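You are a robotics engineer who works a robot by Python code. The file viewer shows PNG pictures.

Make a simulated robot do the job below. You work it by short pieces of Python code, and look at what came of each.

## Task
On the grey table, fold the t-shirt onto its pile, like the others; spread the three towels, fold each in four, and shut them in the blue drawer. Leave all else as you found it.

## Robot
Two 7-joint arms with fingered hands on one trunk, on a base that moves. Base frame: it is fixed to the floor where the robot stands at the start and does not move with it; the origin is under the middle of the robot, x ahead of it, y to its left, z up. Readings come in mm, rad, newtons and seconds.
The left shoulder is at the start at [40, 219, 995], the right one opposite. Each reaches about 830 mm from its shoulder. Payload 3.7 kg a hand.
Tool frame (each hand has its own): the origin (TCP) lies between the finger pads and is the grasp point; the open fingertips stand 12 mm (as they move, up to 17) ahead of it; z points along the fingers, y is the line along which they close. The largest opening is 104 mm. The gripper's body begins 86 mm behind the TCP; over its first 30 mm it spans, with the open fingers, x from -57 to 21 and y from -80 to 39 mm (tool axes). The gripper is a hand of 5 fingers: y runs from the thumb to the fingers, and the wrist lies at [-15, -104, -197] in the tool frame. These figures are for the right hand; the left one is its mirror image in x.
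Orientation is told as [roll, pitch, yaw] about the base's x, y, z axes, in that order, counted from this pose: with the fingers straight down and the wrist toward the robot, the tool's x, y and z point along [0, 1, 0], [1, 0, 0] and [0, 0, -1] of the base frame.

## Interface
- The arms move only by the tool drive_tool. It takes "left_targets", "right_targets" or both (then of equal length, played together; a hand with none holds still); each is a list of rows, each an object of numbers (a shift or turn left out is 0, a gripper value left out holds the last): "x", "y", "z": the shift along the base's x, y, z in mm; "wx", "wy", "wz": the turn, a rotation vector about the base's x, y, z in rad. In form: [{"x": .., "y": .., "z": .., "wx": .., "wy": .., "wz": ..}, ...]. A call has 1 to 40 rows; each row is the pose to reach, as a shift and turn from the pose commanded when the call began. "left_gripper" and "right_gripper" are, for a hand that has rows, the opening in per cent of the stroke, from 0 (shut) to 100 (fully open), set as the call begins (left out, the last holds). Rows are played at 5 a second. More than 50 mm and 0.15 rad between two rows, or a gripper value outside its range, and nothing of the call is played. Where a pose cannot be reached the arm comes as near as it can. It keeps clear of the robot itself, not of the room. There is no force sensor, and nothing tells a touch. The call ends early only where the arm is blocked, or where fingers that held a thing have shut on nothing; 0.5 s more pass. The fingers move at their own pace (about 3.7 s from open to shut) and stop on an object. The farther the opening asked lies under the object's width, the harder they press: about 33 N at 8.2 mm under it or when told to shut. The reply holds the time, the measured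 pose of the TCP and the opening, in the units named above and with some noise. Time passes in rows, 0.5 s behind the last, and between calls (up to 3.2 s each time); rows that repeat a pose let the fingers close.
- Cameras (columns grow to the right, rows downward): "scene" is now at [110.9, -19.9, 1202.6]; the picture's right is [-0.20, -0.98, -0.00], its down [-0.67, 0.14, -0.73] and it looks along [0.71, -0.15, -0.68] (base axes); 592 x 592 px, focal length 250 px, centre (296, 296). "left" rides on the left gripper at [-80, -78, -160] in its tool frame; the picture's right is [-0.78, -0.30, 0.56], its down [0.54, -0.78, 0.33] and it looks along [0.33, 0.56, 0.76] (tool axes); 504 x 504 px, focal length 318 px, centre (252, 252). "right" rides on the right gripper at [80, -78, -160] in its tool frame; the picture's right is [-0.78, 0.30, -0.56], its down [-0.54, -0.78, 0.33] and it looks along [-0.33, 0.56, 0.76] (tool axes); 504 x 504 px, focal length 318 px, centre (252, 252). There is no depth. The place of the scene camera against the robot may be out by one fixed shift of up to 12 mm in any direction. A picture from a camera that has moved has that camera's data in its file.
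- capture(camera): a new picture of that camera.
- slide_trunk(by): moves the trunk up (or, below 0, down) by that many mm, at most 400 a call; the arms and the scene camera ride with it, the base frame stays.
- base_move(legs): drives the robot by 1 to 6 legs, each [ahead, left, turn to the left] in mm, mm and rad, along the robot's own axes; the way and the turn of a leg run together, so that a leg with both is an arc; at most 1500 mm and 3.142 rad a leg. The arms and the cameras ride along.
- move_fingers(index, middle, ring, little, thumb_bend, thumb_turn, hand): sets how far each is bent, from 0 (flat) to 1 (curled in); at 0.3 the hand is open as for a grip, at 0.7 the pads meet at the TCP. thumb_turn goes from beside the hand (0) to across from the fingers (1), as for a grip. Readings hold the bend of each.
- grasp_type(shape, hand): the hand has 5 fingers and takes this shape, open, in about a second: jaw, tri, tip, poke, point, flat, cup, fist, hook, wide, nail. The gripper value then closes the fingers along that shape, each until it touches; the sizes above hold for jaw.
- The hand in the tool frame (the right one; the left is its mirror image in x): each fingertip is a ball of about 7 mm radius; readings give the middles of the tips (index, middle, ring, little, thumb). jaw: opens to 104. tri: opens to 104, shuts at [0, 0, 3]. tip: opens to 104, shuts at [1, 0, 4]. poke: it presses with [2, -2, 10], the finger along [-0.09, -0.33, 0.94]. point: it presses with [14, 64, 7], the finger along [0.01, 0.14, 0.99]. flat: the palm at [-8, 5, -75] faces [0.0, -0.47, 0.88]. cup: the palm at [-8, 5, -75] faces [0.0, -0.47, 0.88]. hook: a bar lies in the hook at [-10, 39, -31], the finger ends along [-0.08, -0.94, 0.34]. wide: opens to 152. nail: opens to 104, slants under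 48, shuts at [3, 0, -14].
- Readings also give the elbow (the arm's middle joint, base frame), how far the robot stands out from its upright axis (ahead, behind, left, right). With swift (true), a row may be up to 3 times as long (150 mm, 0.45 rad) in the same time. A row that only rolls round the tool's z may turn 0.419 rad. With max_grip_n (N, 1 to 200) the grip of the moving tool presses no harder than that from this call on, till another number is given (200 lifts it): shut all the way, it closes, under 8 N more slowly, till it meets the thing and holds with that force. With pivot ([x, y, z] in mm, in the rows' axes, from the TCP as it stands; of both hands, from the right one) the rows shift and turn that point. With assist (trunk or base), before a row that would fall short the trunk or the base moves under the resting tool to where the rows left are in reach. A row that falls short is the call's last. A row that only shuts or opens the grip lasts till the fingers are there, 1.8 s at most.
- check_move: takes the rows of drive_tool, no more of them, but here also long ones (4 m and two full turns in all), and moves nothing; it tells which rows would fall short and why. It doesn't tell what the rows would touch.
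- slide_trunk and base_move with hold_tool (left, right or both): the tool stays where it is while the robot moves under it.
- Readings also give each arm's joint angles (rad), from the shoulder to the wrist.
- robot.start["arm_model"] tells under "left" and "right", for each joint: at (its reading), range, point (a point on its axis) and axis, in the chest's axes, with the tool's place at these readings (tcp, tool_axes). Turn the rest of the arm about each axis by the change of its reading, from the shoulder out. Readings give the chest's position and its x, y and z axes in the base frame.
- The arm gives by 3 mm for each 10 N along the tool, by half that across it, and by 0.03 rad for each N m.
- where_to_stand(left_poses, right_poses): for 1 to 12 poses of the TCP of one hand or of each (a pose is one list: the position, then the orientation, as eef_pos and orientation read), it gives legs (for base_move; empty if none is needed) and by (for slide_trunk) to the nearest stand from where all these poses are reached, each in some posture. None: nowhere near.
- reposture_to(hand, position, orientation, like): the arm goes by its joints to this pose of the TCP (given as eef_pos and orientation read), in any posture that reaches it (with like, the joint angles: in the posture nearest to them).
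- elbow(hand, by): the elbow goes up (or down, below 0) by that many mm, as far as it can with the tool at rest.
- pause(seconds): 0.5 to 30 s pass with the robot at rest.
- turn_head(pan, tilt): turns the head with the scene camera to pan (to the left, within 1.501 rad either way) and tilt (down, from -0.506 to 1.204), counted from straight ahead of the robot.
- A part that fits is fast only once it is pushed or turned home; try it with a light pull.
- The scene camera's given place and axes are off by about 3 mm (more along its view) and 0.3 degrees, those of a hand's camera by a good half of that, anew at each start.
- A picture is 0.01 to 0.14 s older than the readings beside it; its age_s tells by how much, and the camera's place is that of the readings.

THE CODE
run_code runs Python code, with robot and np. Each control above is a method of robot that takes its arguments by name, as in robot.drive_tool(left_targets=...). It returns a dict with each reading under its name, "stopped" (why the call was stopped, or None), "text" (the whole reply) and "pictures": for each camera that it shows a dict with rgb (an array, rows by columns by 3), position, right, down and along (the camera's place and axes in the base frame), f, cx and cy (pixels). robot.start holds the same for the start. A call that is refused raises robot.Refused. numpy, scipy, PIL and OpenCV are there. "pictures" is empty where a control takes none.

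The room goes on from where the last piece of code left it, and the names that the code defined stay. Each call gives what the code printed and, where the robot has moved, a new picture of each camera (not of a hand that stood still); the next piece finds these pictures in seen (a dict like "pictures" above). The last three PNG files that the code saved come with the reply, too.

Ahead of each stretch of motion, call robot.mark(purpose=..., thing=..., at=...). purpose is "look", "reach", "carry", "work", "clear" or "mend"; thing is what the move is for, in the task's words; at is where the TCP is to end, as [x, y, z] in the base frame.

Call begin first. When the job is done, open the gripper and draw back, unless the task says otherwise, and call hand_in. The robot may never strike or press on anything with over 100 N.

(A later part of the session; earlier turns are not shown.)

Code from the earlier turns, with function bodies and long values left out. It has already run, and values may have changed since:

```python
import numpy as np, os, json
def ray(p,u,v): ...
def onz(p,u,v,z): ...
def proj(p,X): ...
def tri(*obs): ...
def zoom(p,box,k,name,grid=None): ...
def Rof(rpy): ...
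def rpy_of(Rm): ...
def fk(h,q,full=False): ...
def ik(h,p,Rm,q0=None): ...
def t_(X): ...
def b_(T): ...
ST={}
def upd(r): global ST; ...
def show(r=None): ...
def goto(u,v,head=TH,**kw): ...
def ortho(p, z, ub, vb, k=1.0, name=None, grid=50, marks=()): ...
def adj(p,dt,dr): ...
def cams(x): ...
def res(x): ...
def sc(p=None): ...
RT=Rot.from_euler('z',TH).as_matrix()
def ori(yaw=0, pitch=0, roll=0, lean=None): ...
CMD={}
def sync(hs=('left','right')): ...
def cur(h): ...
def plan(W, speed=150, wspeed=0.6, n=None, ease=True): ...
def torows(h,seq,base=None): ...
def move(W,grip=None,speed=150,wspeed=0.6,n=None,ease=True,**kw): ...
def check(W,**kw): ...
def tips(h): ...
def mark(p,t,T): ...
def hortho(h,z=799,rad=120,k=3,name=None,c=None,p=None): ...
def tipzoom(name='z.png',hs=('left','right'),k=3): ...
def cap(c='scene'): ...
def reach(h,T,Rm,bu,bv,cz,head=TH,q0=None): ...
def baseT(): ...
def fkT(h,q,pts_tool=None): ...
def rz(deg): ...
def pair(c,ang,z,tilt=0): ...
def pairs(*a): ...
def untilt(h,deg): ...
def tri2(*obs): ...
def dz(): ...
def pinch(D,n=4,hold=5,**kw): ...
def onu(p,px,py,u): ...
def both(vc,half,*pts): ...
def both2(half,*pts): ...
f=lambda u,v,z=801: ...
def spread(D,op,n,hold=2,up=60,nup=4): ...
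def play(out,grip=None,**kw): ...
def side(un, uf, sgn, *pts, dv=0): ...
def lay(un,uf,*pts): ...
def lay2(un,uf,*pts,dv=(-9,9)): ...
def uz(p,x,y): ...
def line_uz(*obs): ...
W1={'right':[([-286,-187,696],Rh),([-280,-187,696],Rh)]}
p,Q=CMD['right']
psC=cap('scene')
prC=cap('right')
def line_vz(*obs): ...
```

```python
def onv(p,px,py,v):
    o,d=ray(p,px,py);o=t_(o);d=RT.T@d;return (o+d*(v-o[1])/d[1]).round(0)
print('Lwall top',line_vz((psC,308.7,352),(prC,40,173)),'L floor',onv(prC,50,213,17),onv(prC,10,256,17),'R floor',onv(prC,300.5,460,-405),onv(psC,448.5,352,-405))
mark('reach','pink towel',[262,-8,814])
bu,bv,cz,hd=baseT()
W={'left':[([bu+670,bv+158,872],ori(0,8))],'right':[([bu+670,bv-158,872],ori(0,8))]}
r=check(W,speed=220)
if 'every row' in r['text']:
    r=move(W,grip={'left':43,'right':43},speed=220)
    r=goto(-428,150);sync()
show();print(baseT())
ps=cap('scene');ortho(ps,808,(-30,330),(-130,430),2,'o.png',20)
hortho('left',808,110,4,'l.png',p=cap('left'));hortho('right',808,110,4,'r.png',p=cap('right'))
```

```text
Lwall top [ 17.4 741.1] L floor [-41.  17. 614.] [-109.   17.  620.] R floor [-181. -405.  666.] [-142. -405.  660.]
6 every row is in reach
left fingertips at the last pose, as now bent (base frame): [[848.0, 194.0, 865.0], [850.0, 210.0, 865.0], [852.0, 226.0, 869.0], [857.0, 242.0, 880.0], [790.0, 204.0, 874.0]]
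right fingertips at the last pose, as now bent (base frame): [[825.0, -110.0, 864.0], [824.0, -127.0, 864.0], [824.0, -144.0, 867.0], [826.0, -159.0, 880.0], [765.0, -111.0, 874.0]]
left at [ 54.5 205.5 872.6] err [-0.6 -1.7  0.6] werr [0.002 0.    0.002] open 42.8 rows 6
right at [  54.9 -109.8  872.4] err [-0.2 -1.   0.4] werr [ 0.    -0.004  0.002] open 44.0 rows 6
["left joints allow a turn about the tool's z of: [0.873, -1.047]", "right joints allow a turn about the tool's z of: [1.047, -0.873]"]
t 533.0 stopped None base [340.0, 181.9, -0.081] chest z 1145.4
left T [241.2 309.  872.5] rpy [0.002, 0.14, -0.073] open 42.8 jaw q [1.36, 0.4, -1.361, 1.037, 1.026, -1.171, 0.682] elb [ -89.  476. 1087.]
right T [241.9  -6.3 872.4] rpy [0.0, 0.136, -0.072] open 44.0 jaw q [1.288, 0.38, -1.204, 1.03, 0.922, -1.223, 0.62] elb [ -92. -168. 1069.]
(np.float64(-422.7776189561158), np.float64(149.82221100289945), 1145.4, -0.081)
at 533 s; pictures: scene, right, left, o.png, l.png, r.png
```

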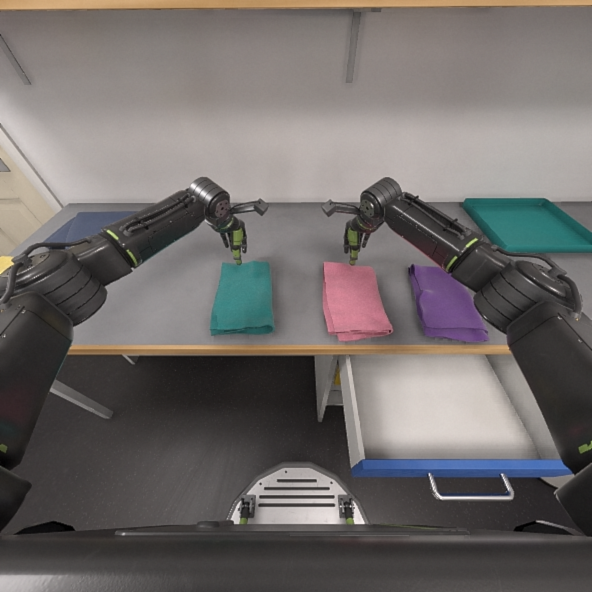

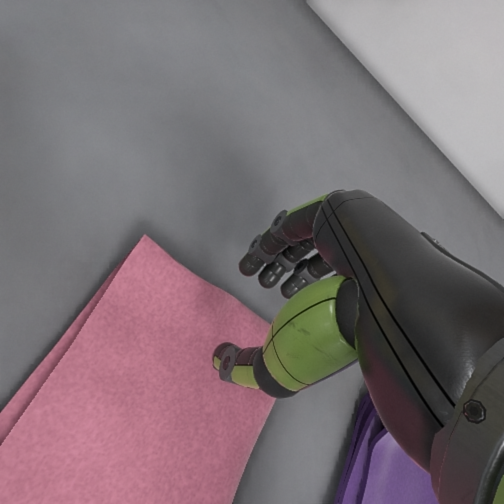

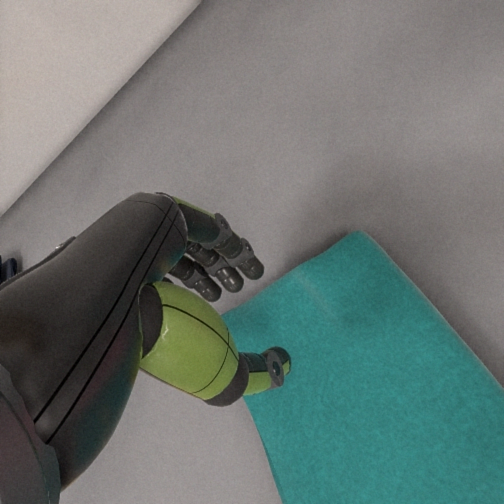

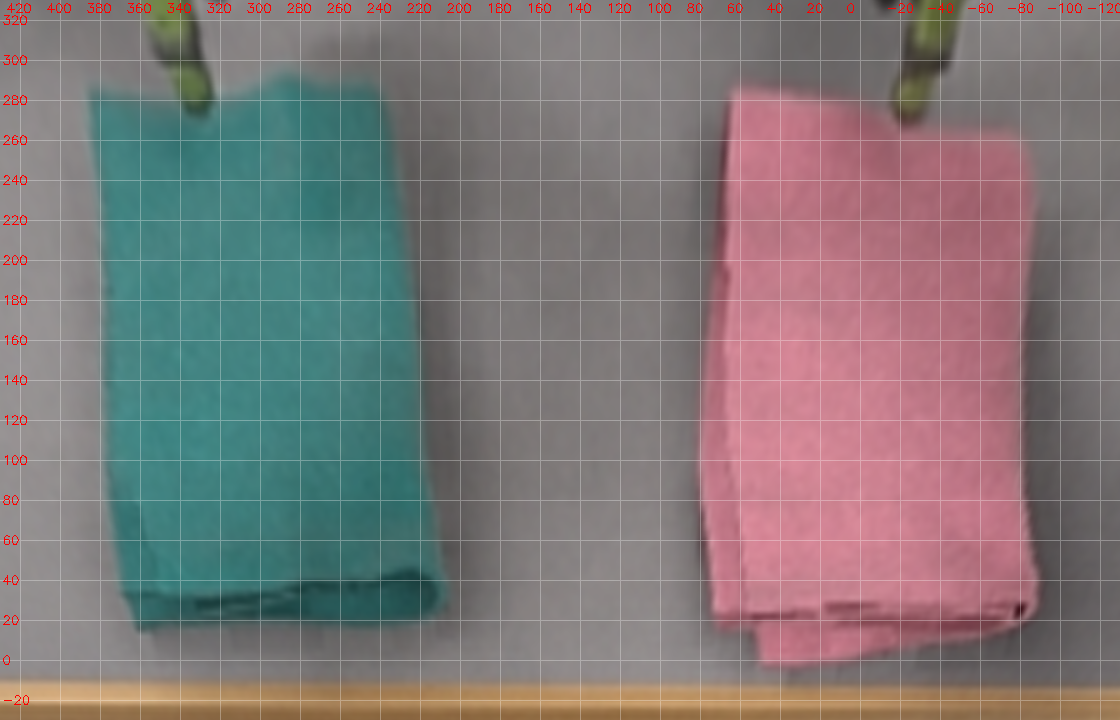

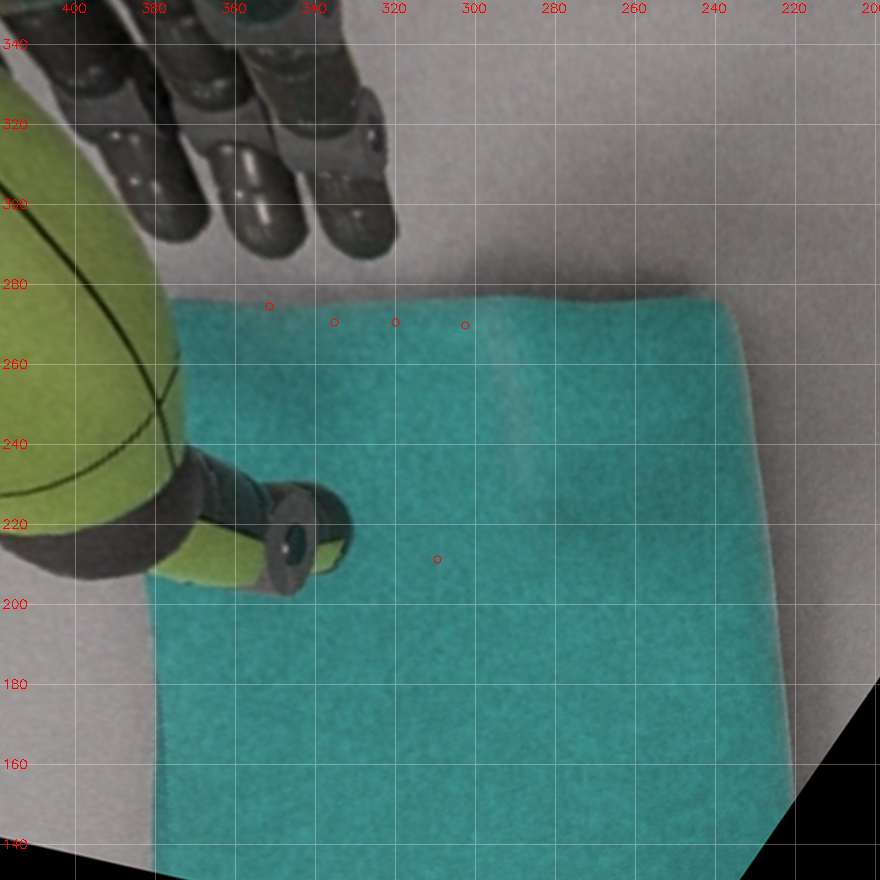

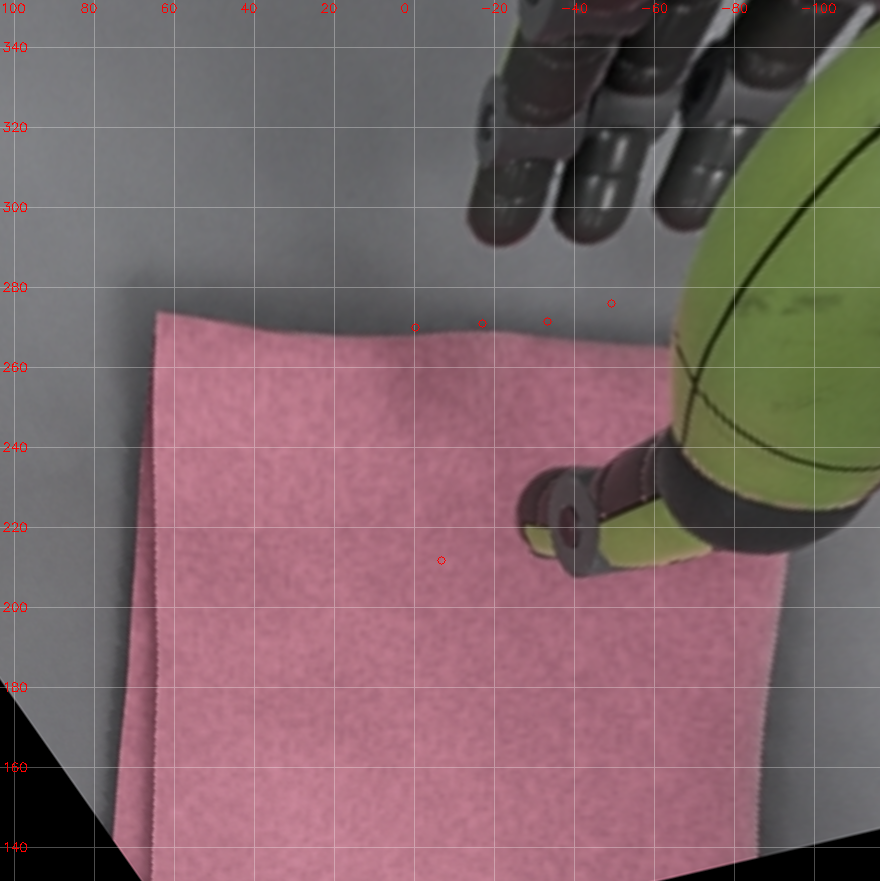

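```python
Rp=ori(-2,9.5)
r=move({'right':[([249,-8,835],Rp),([249,-8,811.5],Rp)]},speed=[90,35])
d=dz();print(d,tips('right').round(1))
zoom(cap('right'),(100,180,380,440),3,'a.png')
if d[1]>=1.0:
    p,Q=CMD['right']
    zz=[0,0,0,0.5,1.2,2,2.5,3,3,3,3]
    r=play({'right':[(p+[0,0,z],Q) for z in zz]},grip={'right':0})
    print(dz(),ST['right_fingertips'])
    zoom(cap('right'),(100,180,380,440),3,'b.png')
    mark('carry','pink towel',[-128,-90,690])
    r=move({'right':[([243,-8,845],ori(-2,7))]},speed=50)
    print(ST['right_fingertips'])
zoom(cap('left'),(300,0,504,260),4,'c.png')
```

```text
right at [249.6  -7.1 814.5] err [0.6 0.9 3. ] werr [-0.    -0.002  0.006] open 44.7 rows 6
["right joints allow a turn about the tool's z of: [0.698, -0.698]"]
[np.float64(0.3), np.float64(3.0)] [[277.7  -1.8 805.3]
 [278.  -18.7 806.2]
 [278.  -34.9 808. ]
 [282.5 -51.2 821.4]
 [218.9  -6.9 816.3]]
right at [248.7  -7.2 816. ] err [-0.3  0.8  1.5] werr [0.    0.    0.006] open 0.0 rows 11
["right joints allow a turn about the tool's z of: [0.698, -0.698]"]
[np.float64(0.3), np.float64(1.5)] [[5.9, -1.4, 2.0], [-12.5, -1.1, 3.3], [-27.6, 0.3, 1.0], [-42.6, 2.0, -12.1], [-0.5, -18.8, 2.7]]
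right at [243.2  -7.7 844.8] err [ 0.2  0.3 -0.2] werr [-0.    -0.     0.002] open 0.0 rows 4
["right joints allow a turn about the tool's z of: [0.873, -0.873]"]
[[6.6, -1.7, 3.2], [-11.1, -1.1, 3.5], [-27.6, 0.3, 1.0], [-42.6, 2.0, -12.1], [0.4, -17.2, 3.1]]
at 540 s; pictures: scene, right, a.png, b.png, c.png
```

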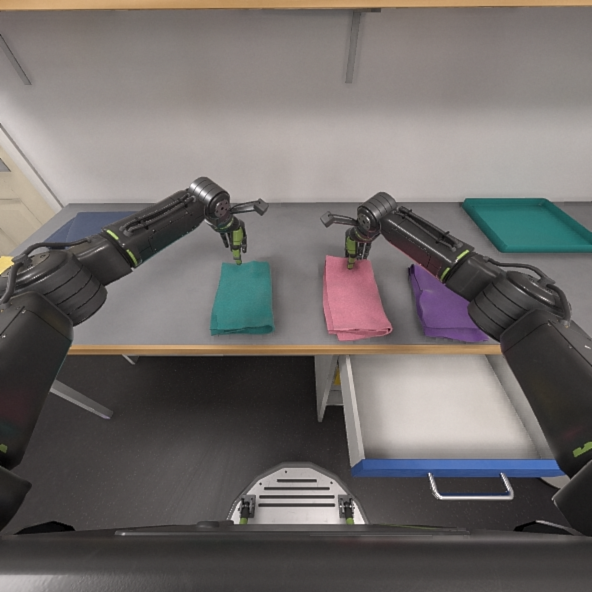

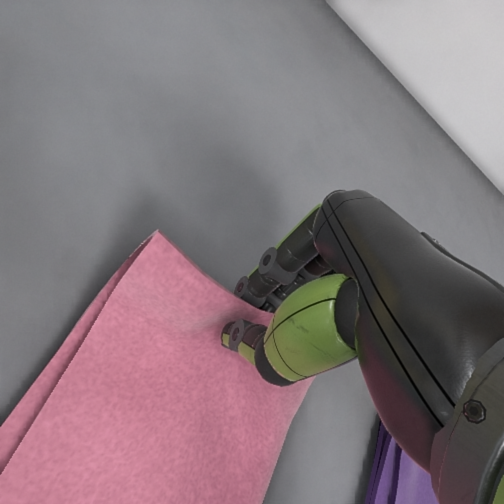

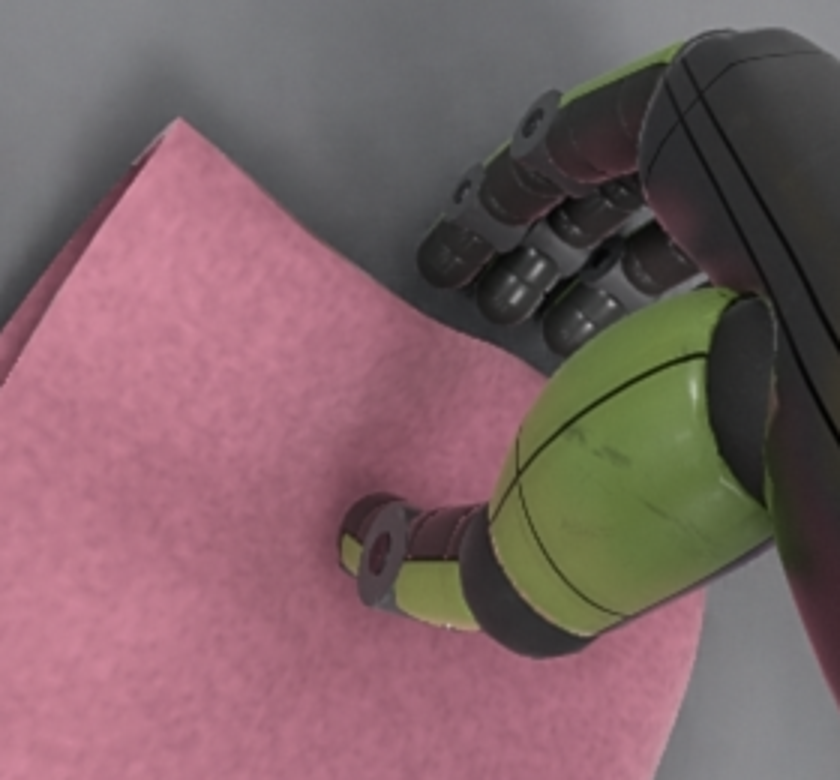

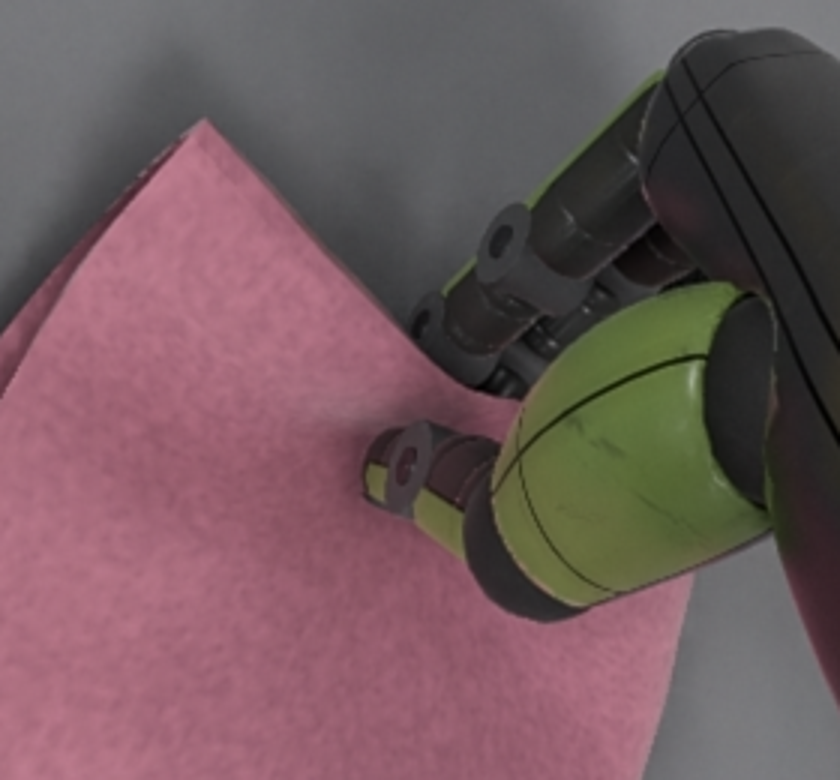

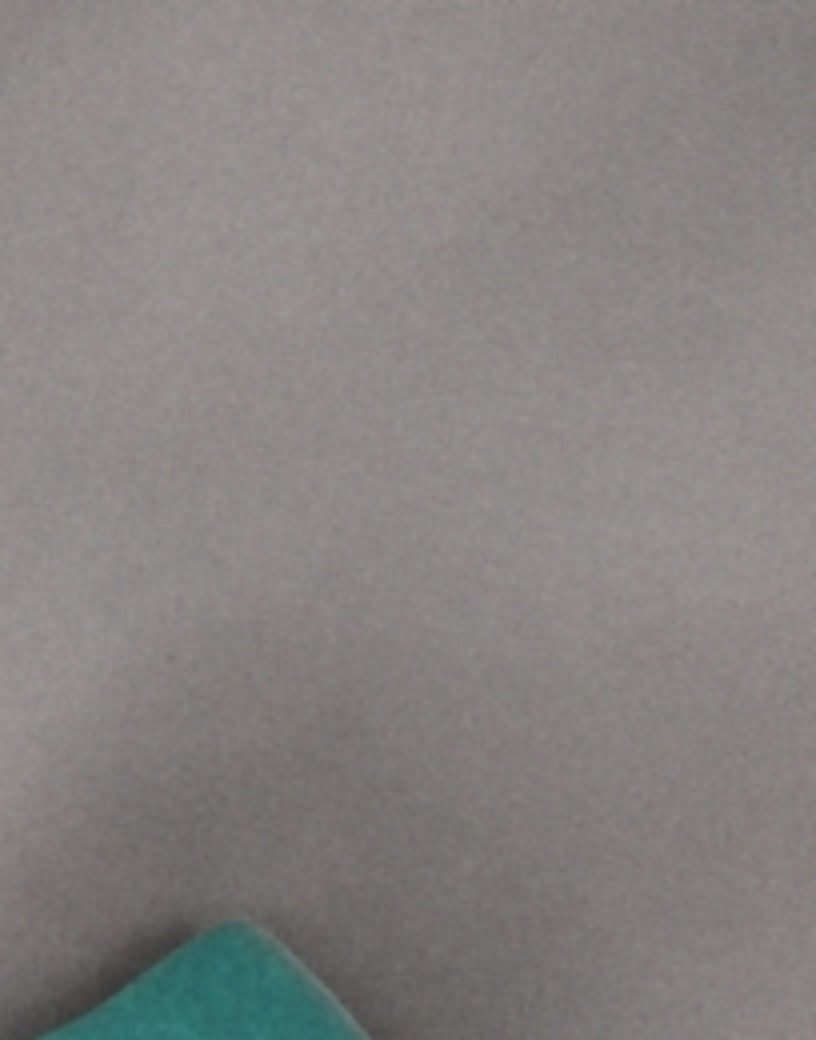

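```python
mark('reach','teal towel',[257,306,812])
Rt=ori(1,8.5)
r=move({'left':[([257,306,835],Rt),([257,306,809.5],Rt)]},speed=[90,35])
d=dz();print(d,tips('left').round(1))
zoom(cap('left'),(124,180,404,440),3,'a.png')
if d[0]>=1.0:
    p,Q=CMD['left']
    r=play({'left':[(p+[0,0,z],Q) for z in zz]},grip={'left':0})
    print(dz(),ST['left_fingertips'])
    mark('carry','pink and teal towels',[-128,-90,690])
    r=move({'left':[([247,306,850],ori(1,6))],'right':[([228,-8,880],ori(-2,4))]},speed=60)
    print(ST['left_fingertips'],ST['right_fingertips'])
zoom(cap('left'),(170,180,504,504),3,'b.png');zoom(cap('right'),(0,180,334,504),3,'c.png')
```

```text
left at [257.1 305.8 812.4] err [ 0.1 -0.2  2.9] werr [-0.002 -0.     0.001] open 43.7 rows 6
["left joints allow a turn about the tool's z of: [0.524, -0.698]"]
[np.float64(2.9), np.float64(-0.1)] [[285.7 299.9 803.9]
 [286.2 317.3 804.8]
 [286.2 332.5 807.8]
 [289.9 349.  819.1]
 [225.7 304.9 813.9]]
left at [256.9 305.5 814.4] err [-0.1 -0.5  1.9] werr [-0.002  0.002  0.001] open 0.0 rows 11
["left joints allow a turn about the tool's z of: [0.524, -0.698]"]
[np.float64(1.9), np.float64(-0.2)] [[-6.1, -0.9, 3.1], [10.6, -1.5, 3.9], [27.6, 0.3, -0.1], [42.6, 2.1, -12.5], [0.4, -20.3, 3.2]]
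left at [246.5 306.2 850.2] err [-0.5  0.2  0.2] werr [ 0.    -0.002  0.001] open 0.0 rows 4
right at [227.5  -8.2 880.1] err [-0.5 -0.2  0.1] werr [0.    0.002 0.002] open 0.0 rows 4
["left joints allow a turn about the tool's z of: [0.873, -0.873]", "right joints allow a turn about the tool's z of: [1.222, -1.222]"]
[[-6.1, -0.9, 3.1], [11.0, 0.0, 3.3], [27.6, 0.3, -0.1], [42.6, 2.1, -12.5], [-0.1, -18.1, 2.5]] [[5.7, -1.4, 2.6], [-11.1, -1.1, 3.5], [-27.9, 1.0, 0.5], [-42.6, 2.0, -12.1], [0.4, -17.2, 3.1]]
at 547 s; pictures: scene, right, left, a.png, b.png, c.png
```

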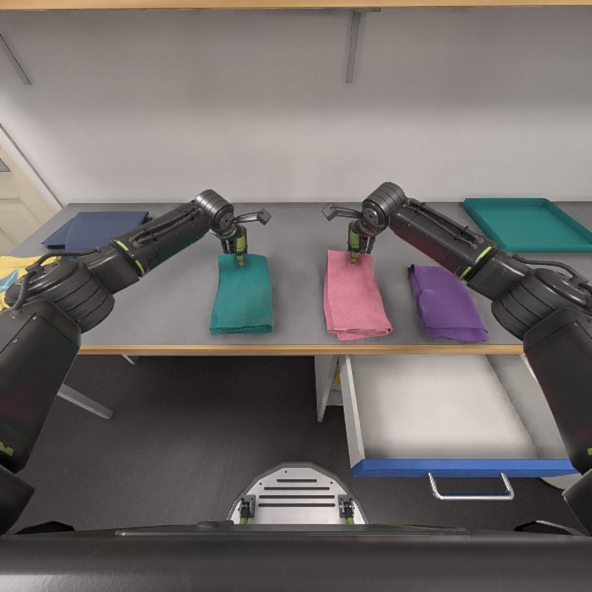

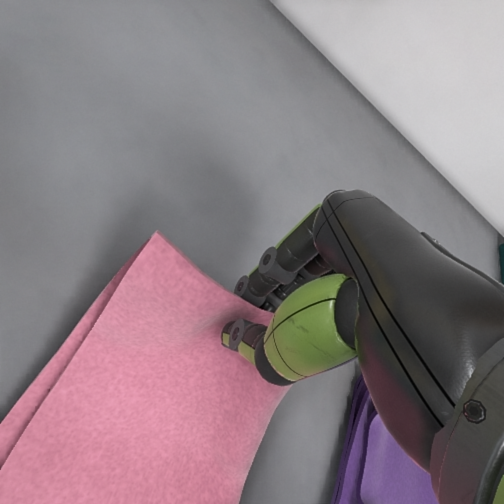

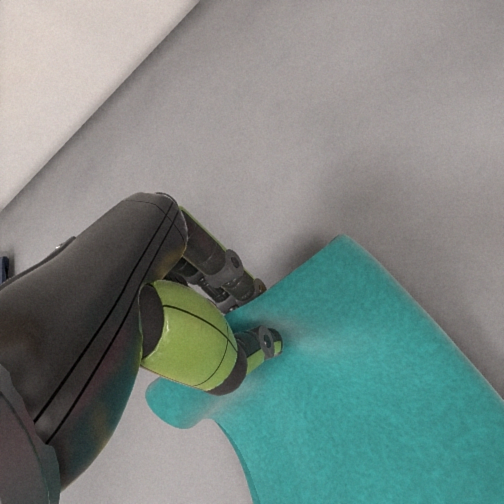

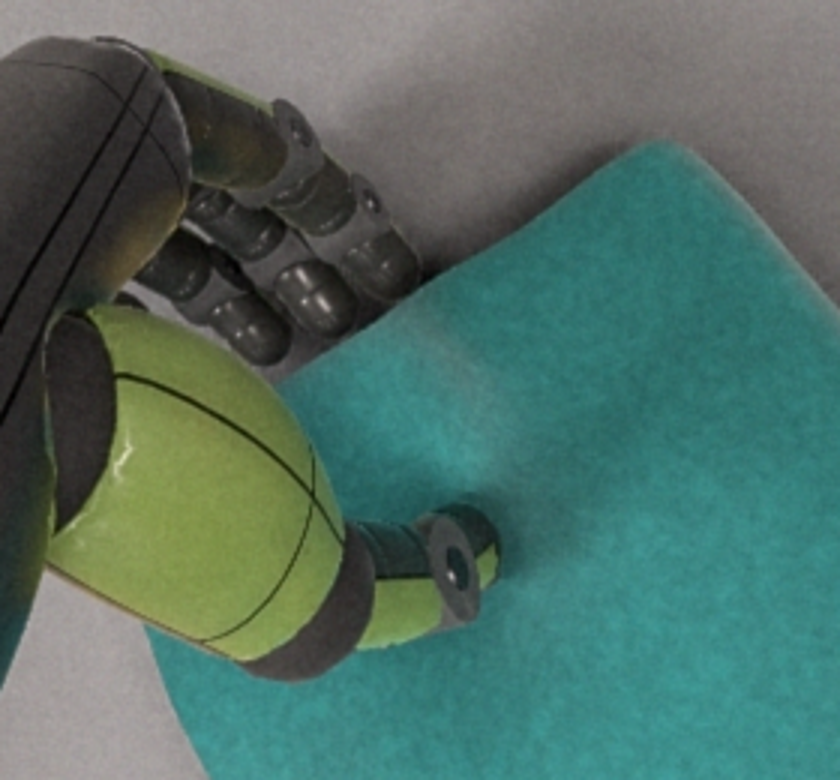

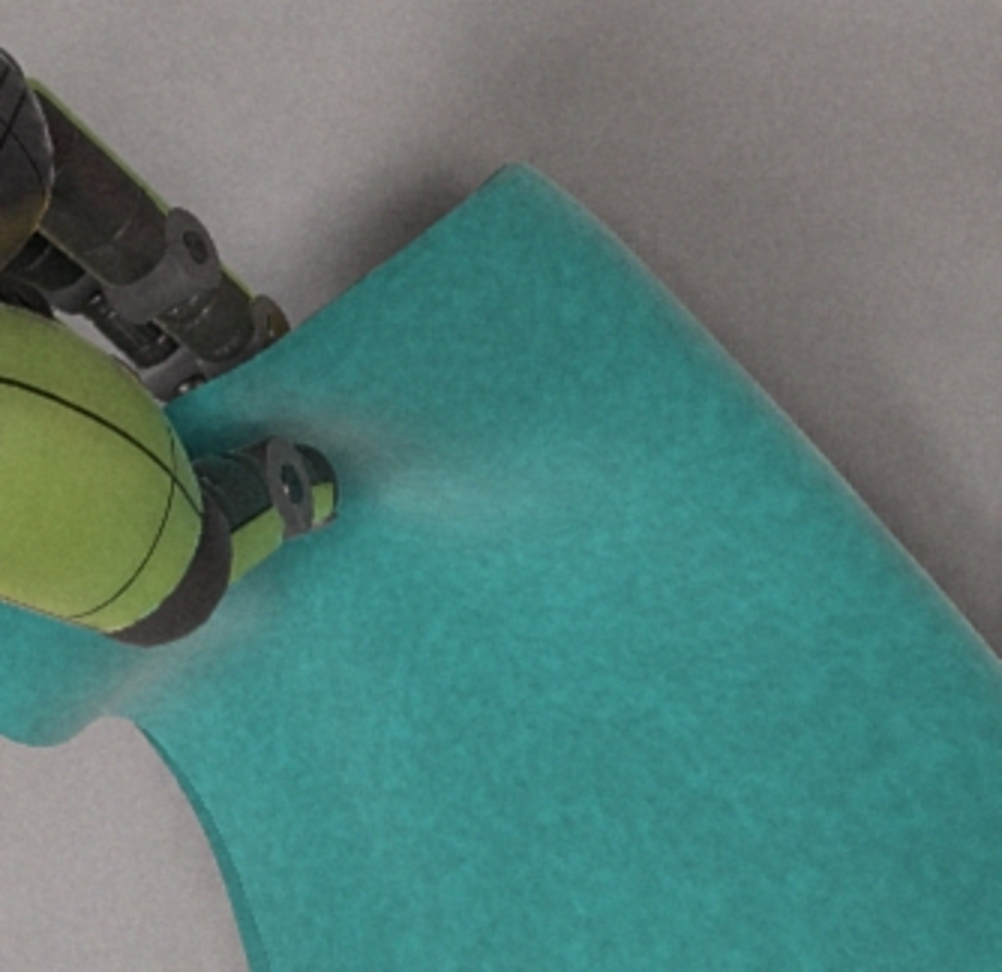

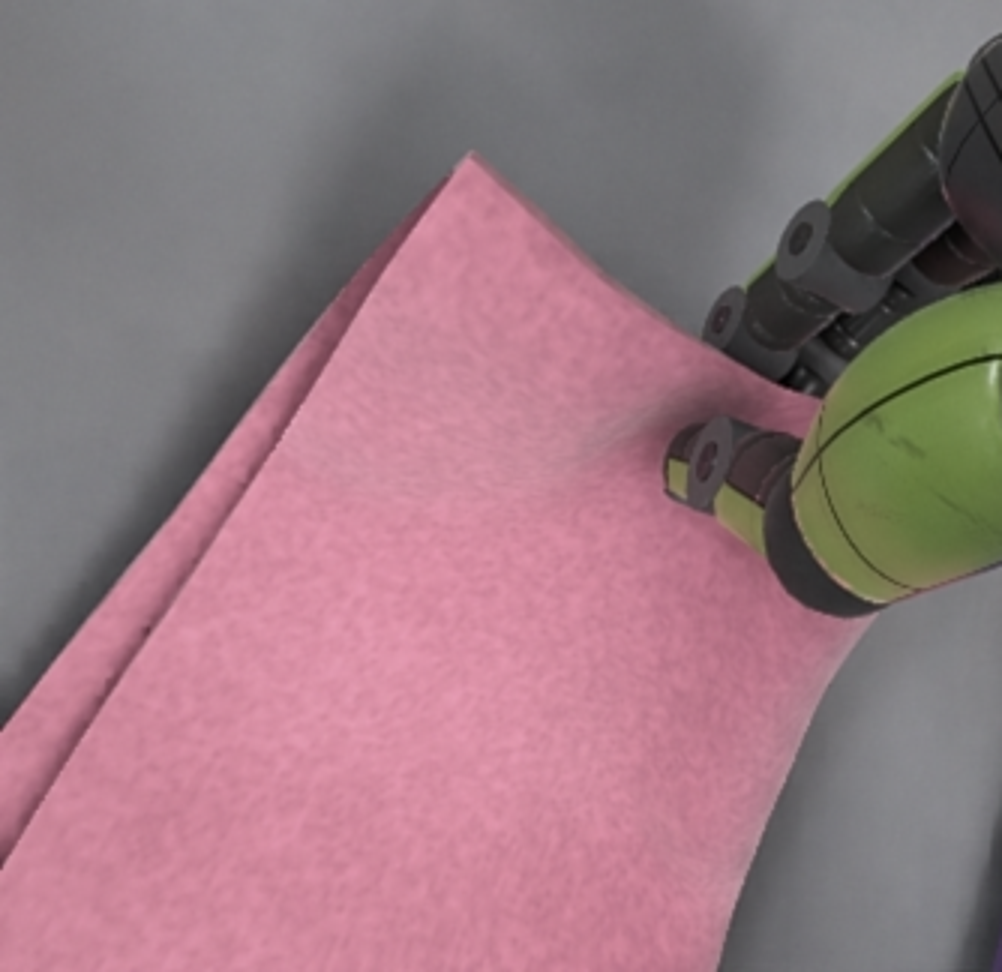

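```python
W={'left':[([195,306,940],ori(1,3)),([125,306,1035],ori(1,0)),([100,310,1078],ori(-2,0)),([10,385,1078],ori(-60,0))],
   'right':[([180,-8,955],ori(-2,2)),([118,-8,1040],ori(-2,0)),([95,-10,1078],ori(2,0)),([-90,-25,1055],ori(90,0))]}
r=check(W,speed=[130,140,120,130],wspeed=0.7)
if 'every row' in r['text']:
    r=move(W,speed=[130,140,120,130],wspeed=0.7)
show();print(ST['left_fingertips'],ST['right_fingertips'])
```

```text
25 every row is in reach
left fingertips at the last pose, as now bent (base frame): [[783.0, 382.0, 1075.0], [799.0, 388.0, 1074.0], [814.0, 395.0, 1078.0], [829.0, 400.0, 1090.0], [781.0, 400.0, 1075.0]]
right fingertips at the last pose, as now bent (base frame): [[652.0, -19.0, 1052.0], [669.0, -20.0, 1052.0], [686.0, -19.0, 1054.0], [701.0, -19.0, 1067.0], [657.0, -35.0, 1052.0]]
left at [   9.3  384.8 1078.1] err [-0.7 -0.2  0.1] werr [-0.005  0.001  0.004] open 0.0 rows 25
right at [ -90.2  -25.  1055.1] err [-0.2 -0.   0.1] werr [ 0.005  0.005 -0.003] open 0.0 rows 25
["left joints allow a turn about the tool's z of: [2.618, -3.491]", "right joints allow a turn about the tool's z of: [1.222, -2.793]"]
t 552.7 stopped None base [339.9, 181.9, -0.081] chest z 1146.2
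left T [   9.3  384.8 1078.1] rpy [-0.003, -0.004, -1.12] open 0.0 jaw q [1.433, 1.121, -0.953, 1.887, 1.838, -1.428, -0.237] elb [-230.  650. 1137.]
right T [ -90.2  -25.  1055.1] rpy [0.005, -0.005, 1.491] open 0.0 jaw q [1.19, 1.042, -0.703, 2.129, 2.009, -1.543, -0.443] elb [-220. -334. 1097.]
[[-6.0, 0.9, 4.2], [11.6, -1.1, 3.9], [27.6, 0.3, -0.1], [42.6, 2.1, -12.5], [-4.1, -16.8, 3.5]] [[5.4, 0.6, 3.8], [-11.0, -2.5, 2.2], [-27.6, -0.1, 1.7], [-42.6, 2.0, -12.1], [3.4, -14.2, 2.0]]
at 553 s; pictures: scene, right, left
```

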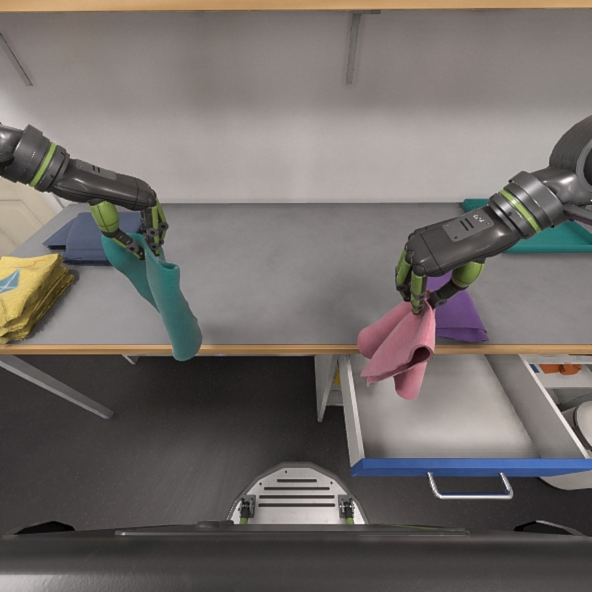

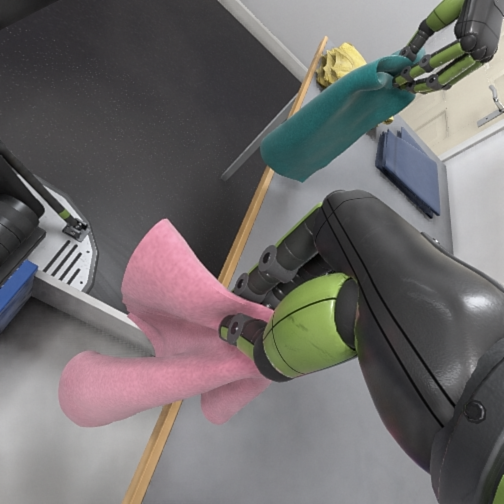

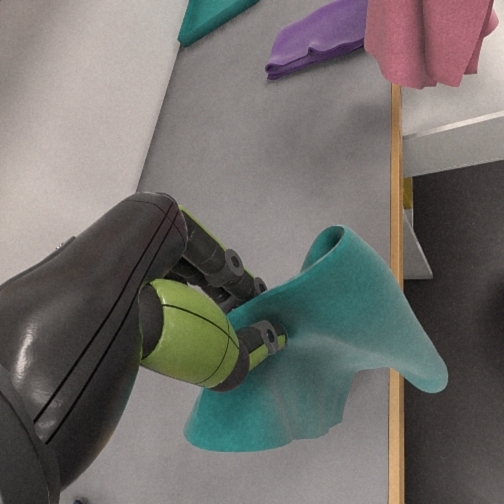

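```python
ps=cap('scene');pl=cap('left');pr=cap('right')
zoom(ps,(340,260,470,410),7,'a.png');zoom(pr,(40,190,320,450),3.5,'b.png');zoom(pl,(340,0,504,120),6,'c.png')
```

```text
at 559 s; pictures: a.png, b.png, c.png
```

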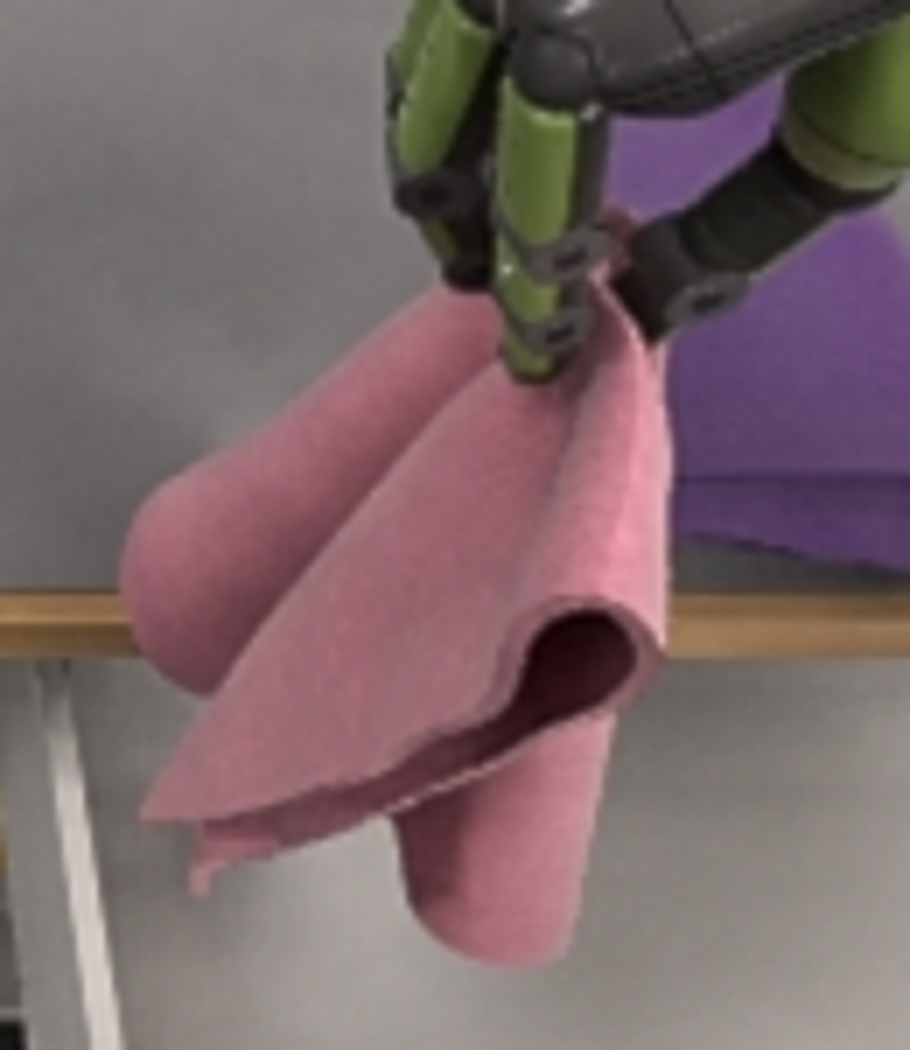

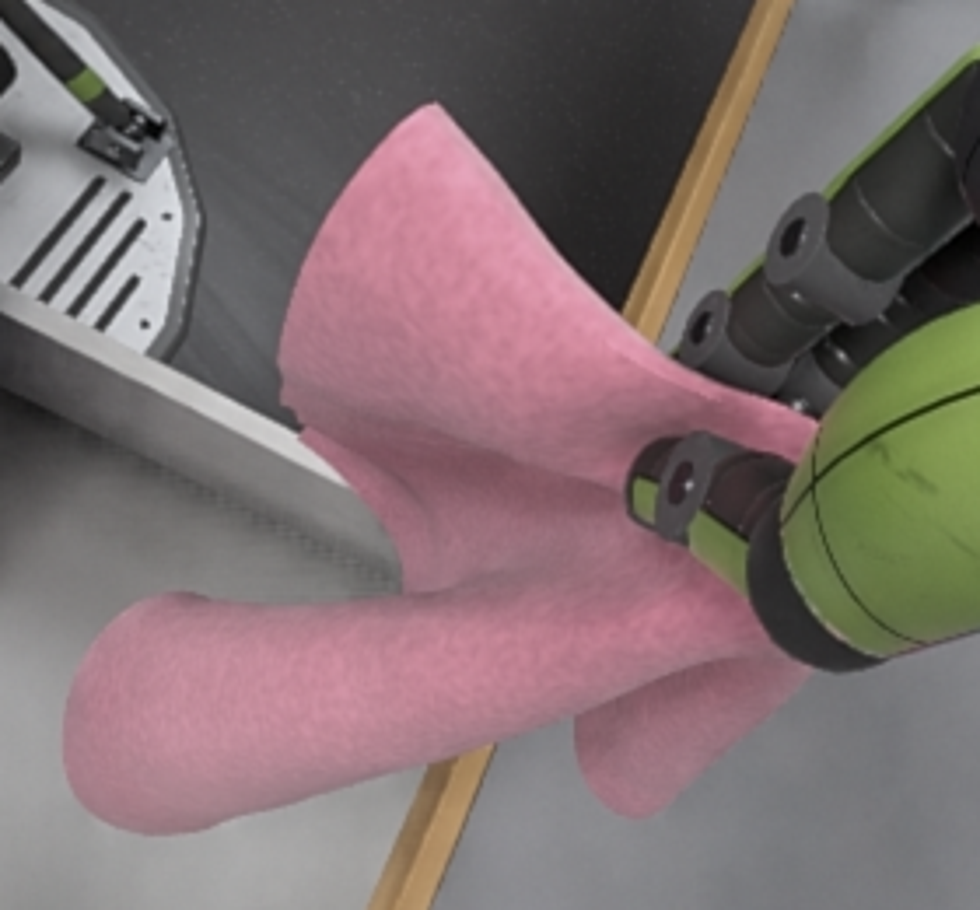

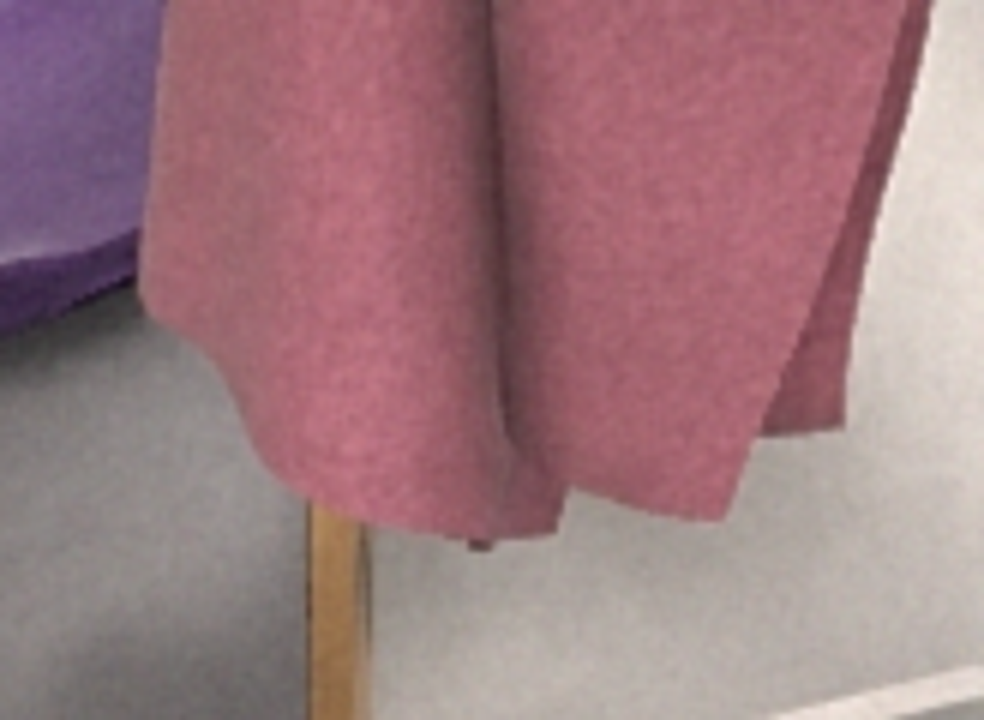

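```python
ps=cap('scene');pl=cap('left');pr=cap('right')
zoom(ps,(85,205,225,375),6,'a.png');zoom(pr,(245,30,445,200),5,'b.png');zoom(pl,(170,200,470,470),3.5,'c.png')
```

```text
at 559 s; pictures: a.png, b.png, c.png
```

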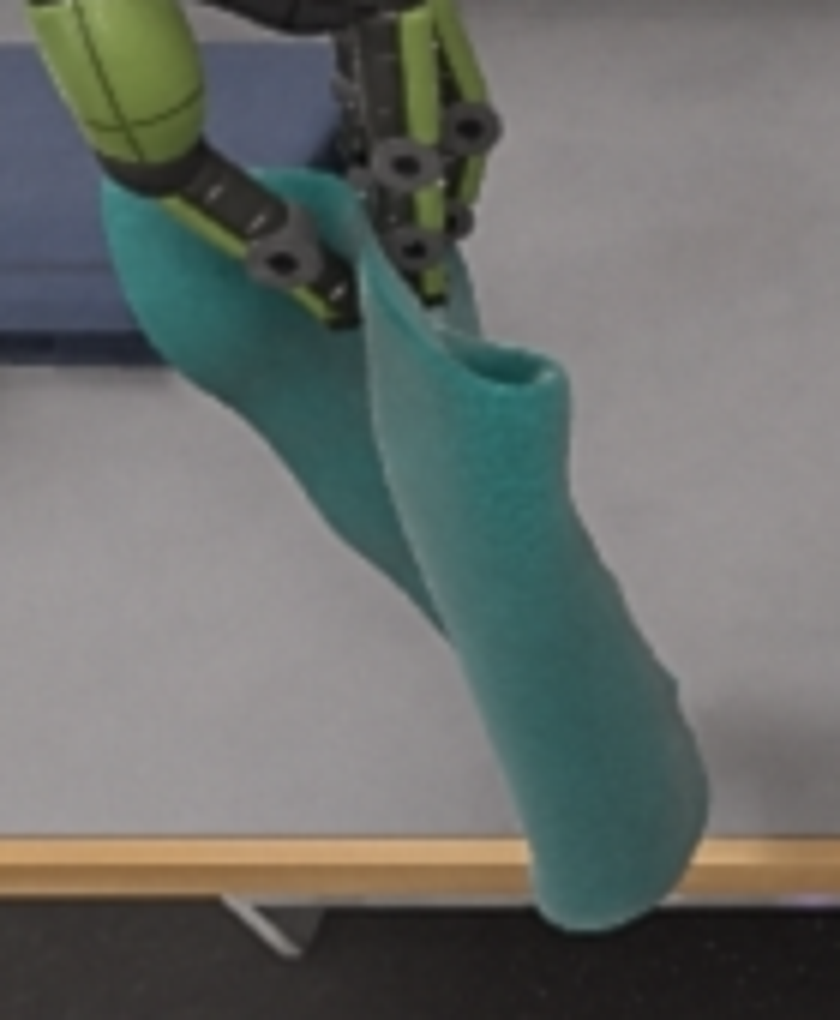

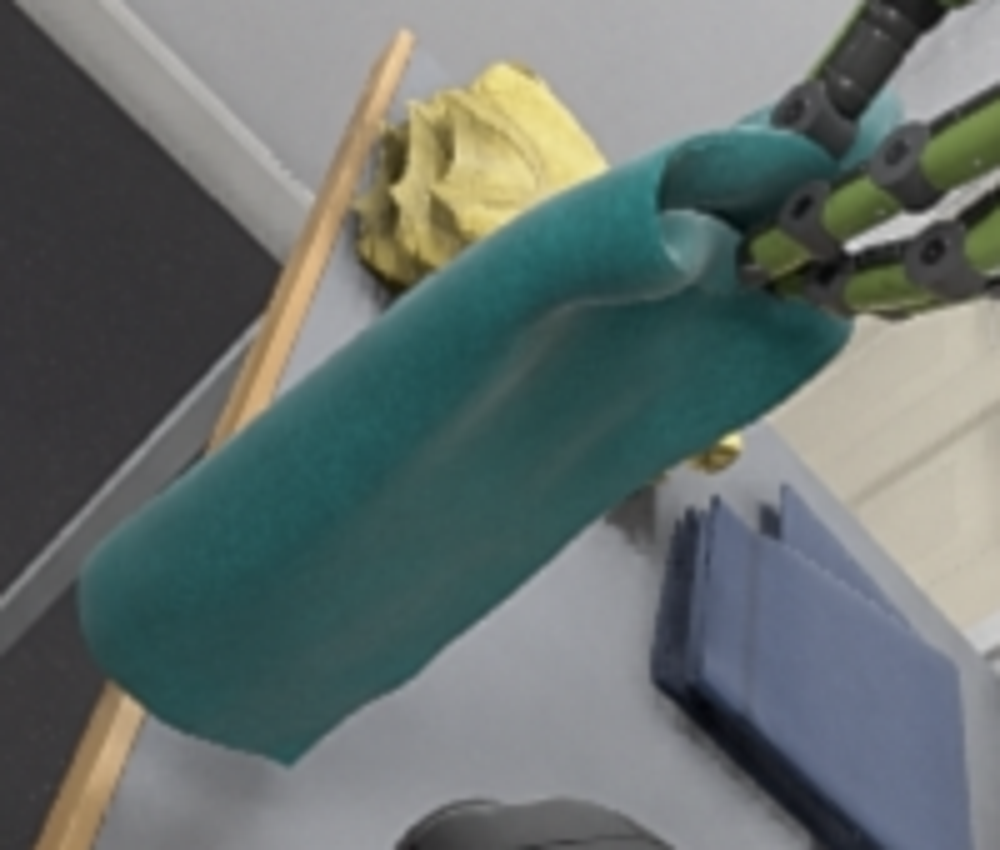

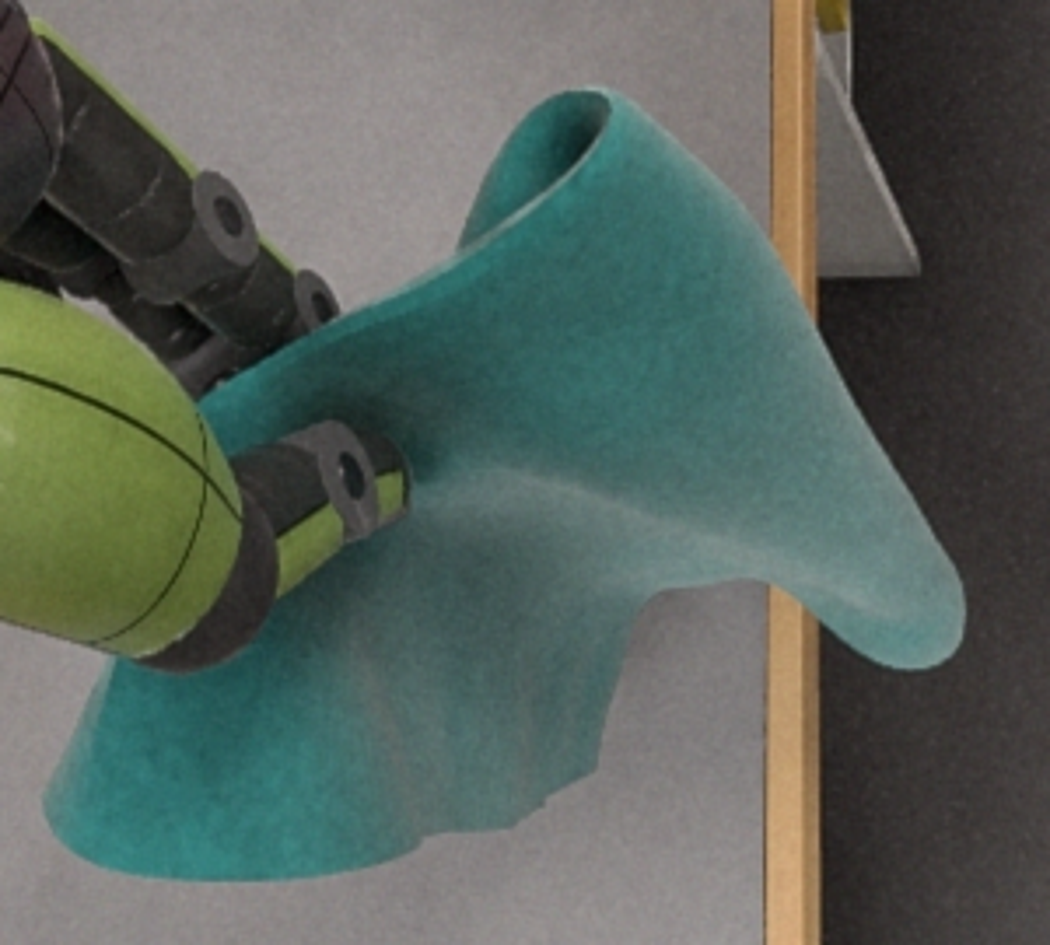

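```python
def T3(*o):
    X,e=tri(*o);return t_(X).round(0),e
print('teal crease bottom',T3((ps,183,357),(pr,263,150),(pl,437,383)))
print('teal open corner',T3((pr,303,183),(pl,340,420)))
print('teal top crease corner',T3((ps,177,268),(pr,378,68),(pl,338,228)))
print('teal left bulge',T3((ps,103,238),(pl,184,430)))
print('pink low corner',T3((ps,360,377),(pl,340+725/6,520/6)),'pink flute',T3((ps,410,398),(pr,62,400)))
print('floor',line_vz((psC,448.5,352),(ps,531,440)))
zoom(ps,(330,340,592,510),4,'z.png',grid=10)
```

```text
teal crease bottom (array([-53., 408., 822.]), [2.9, 2.5, 5.1])
teal open corner (array([ 74., 473., 769.]), [10.8, 10.8])
teal top crease corner (array([ -38.,  335., 1080.]), [2.5, 1.9, 1.7])
teal left bulge (array([  16.,  453., 1105.]), [8.4, 8.4])
pink low corner (array([-101.,   19.,  823.]), [1.7, 1.7]) pink flute (array([-129.,  -94.,  778.]), [0.9, 0.9])
floor [-413.1  648.4]
at 559 s; pictures: z.png
```

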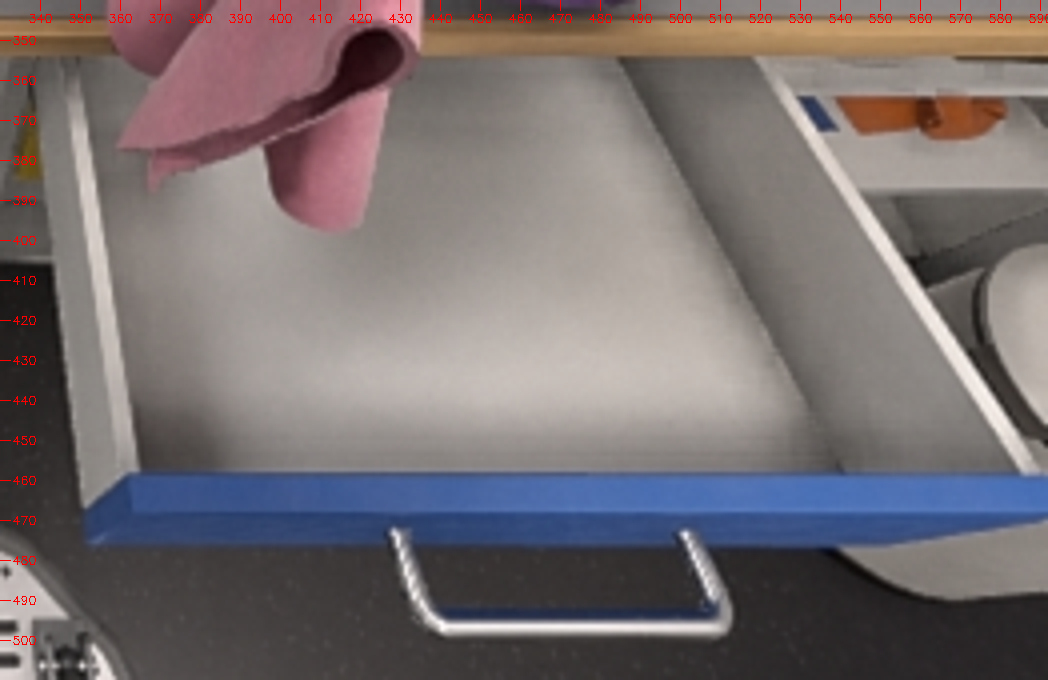

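```python
mark('carry','teal towel',[-135,-305,678])
bu,bv,cz,hd=baseT()
du,dv=-461-bu,-170-bv
W={'left':[([-135-du,-62-dv,1062],ori(-90,5))],'right':[([-70-du,-490-dv,1115],ori(50,0))]}
r=check(W,speed=120,wspeed=0.5)
if 'every row' in r['text']:
    r=move(W,speed=120,wspeed=0.5)
    r=goto(-461,-170);sync()
show();print(baseT(),ST['left_fingertips'])
```

```text
7 every row is in reach
left fingertips at the last pose, as now bent (base frame): [[667.0, 265.0, 1058.0], [684.0, 265.0, 1058.0], [700.0, 263.0, 1062.0], [716.0, 258.0, 1074.0], [670.0, 282.0, 1061.0]]
right fingertips at the last pose, as now bent (base frame): [[701.0, -162.0, 1111.0], [711.0, -177.0, 1113.0], [725.0, -187.0, 1114.0], [737.0, -196.0, 1127.0], [693.0, -175.0, 1113.0]]
left at [ -97.1  258.2 1062.1] err [-0.3  0.4  0.1] werr [ 0.002  0.002 -0.   ] open 0.0 rows 7
right at [ -31.9 -170.2 1115.3] err [-0.   0.   0.3] werr [0.001 0.002 0.004] open 0.0 rows 7
["left joints allow a turn about the tool's z of: [2.967, -3.665]", "right joints allow a turn about the tool's z of: [3.316, -2.094]"]
t 564.5 stopped None base [277.4, -132.3, -0.074] chest z 1144.7
left T [-134.4  -63.3 1062.5] rpy [-0.002, 0.091, -1.642] open 0.0 jaw q [1.501, 0.846, -1.021, 2.152, 1.937, -1.464, -0.201] elb [-199.  276. 1140.]
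right T [ -67.9 -491.7 1115. ] rpy [0.002, 0.0, 0.803] open 0.0 jaw q [1.281, 1.321, -0.632, 1.888, 1.901, -1.59, -0.23] elb [-328. -692. 1135.]
(np.float64(-461.02263295401576), np.float64(-168.26224146892517), 1144.7, -0.074) [[-6.0, 0.9, 4.2], [9.9, -2.1, 3.4], [27.6, 0.3, -0.1], [42.6, 2.1, -12.5], [-4.6, -16.8, 3.6]]
at 565 s; pictures: scene, right, left
```

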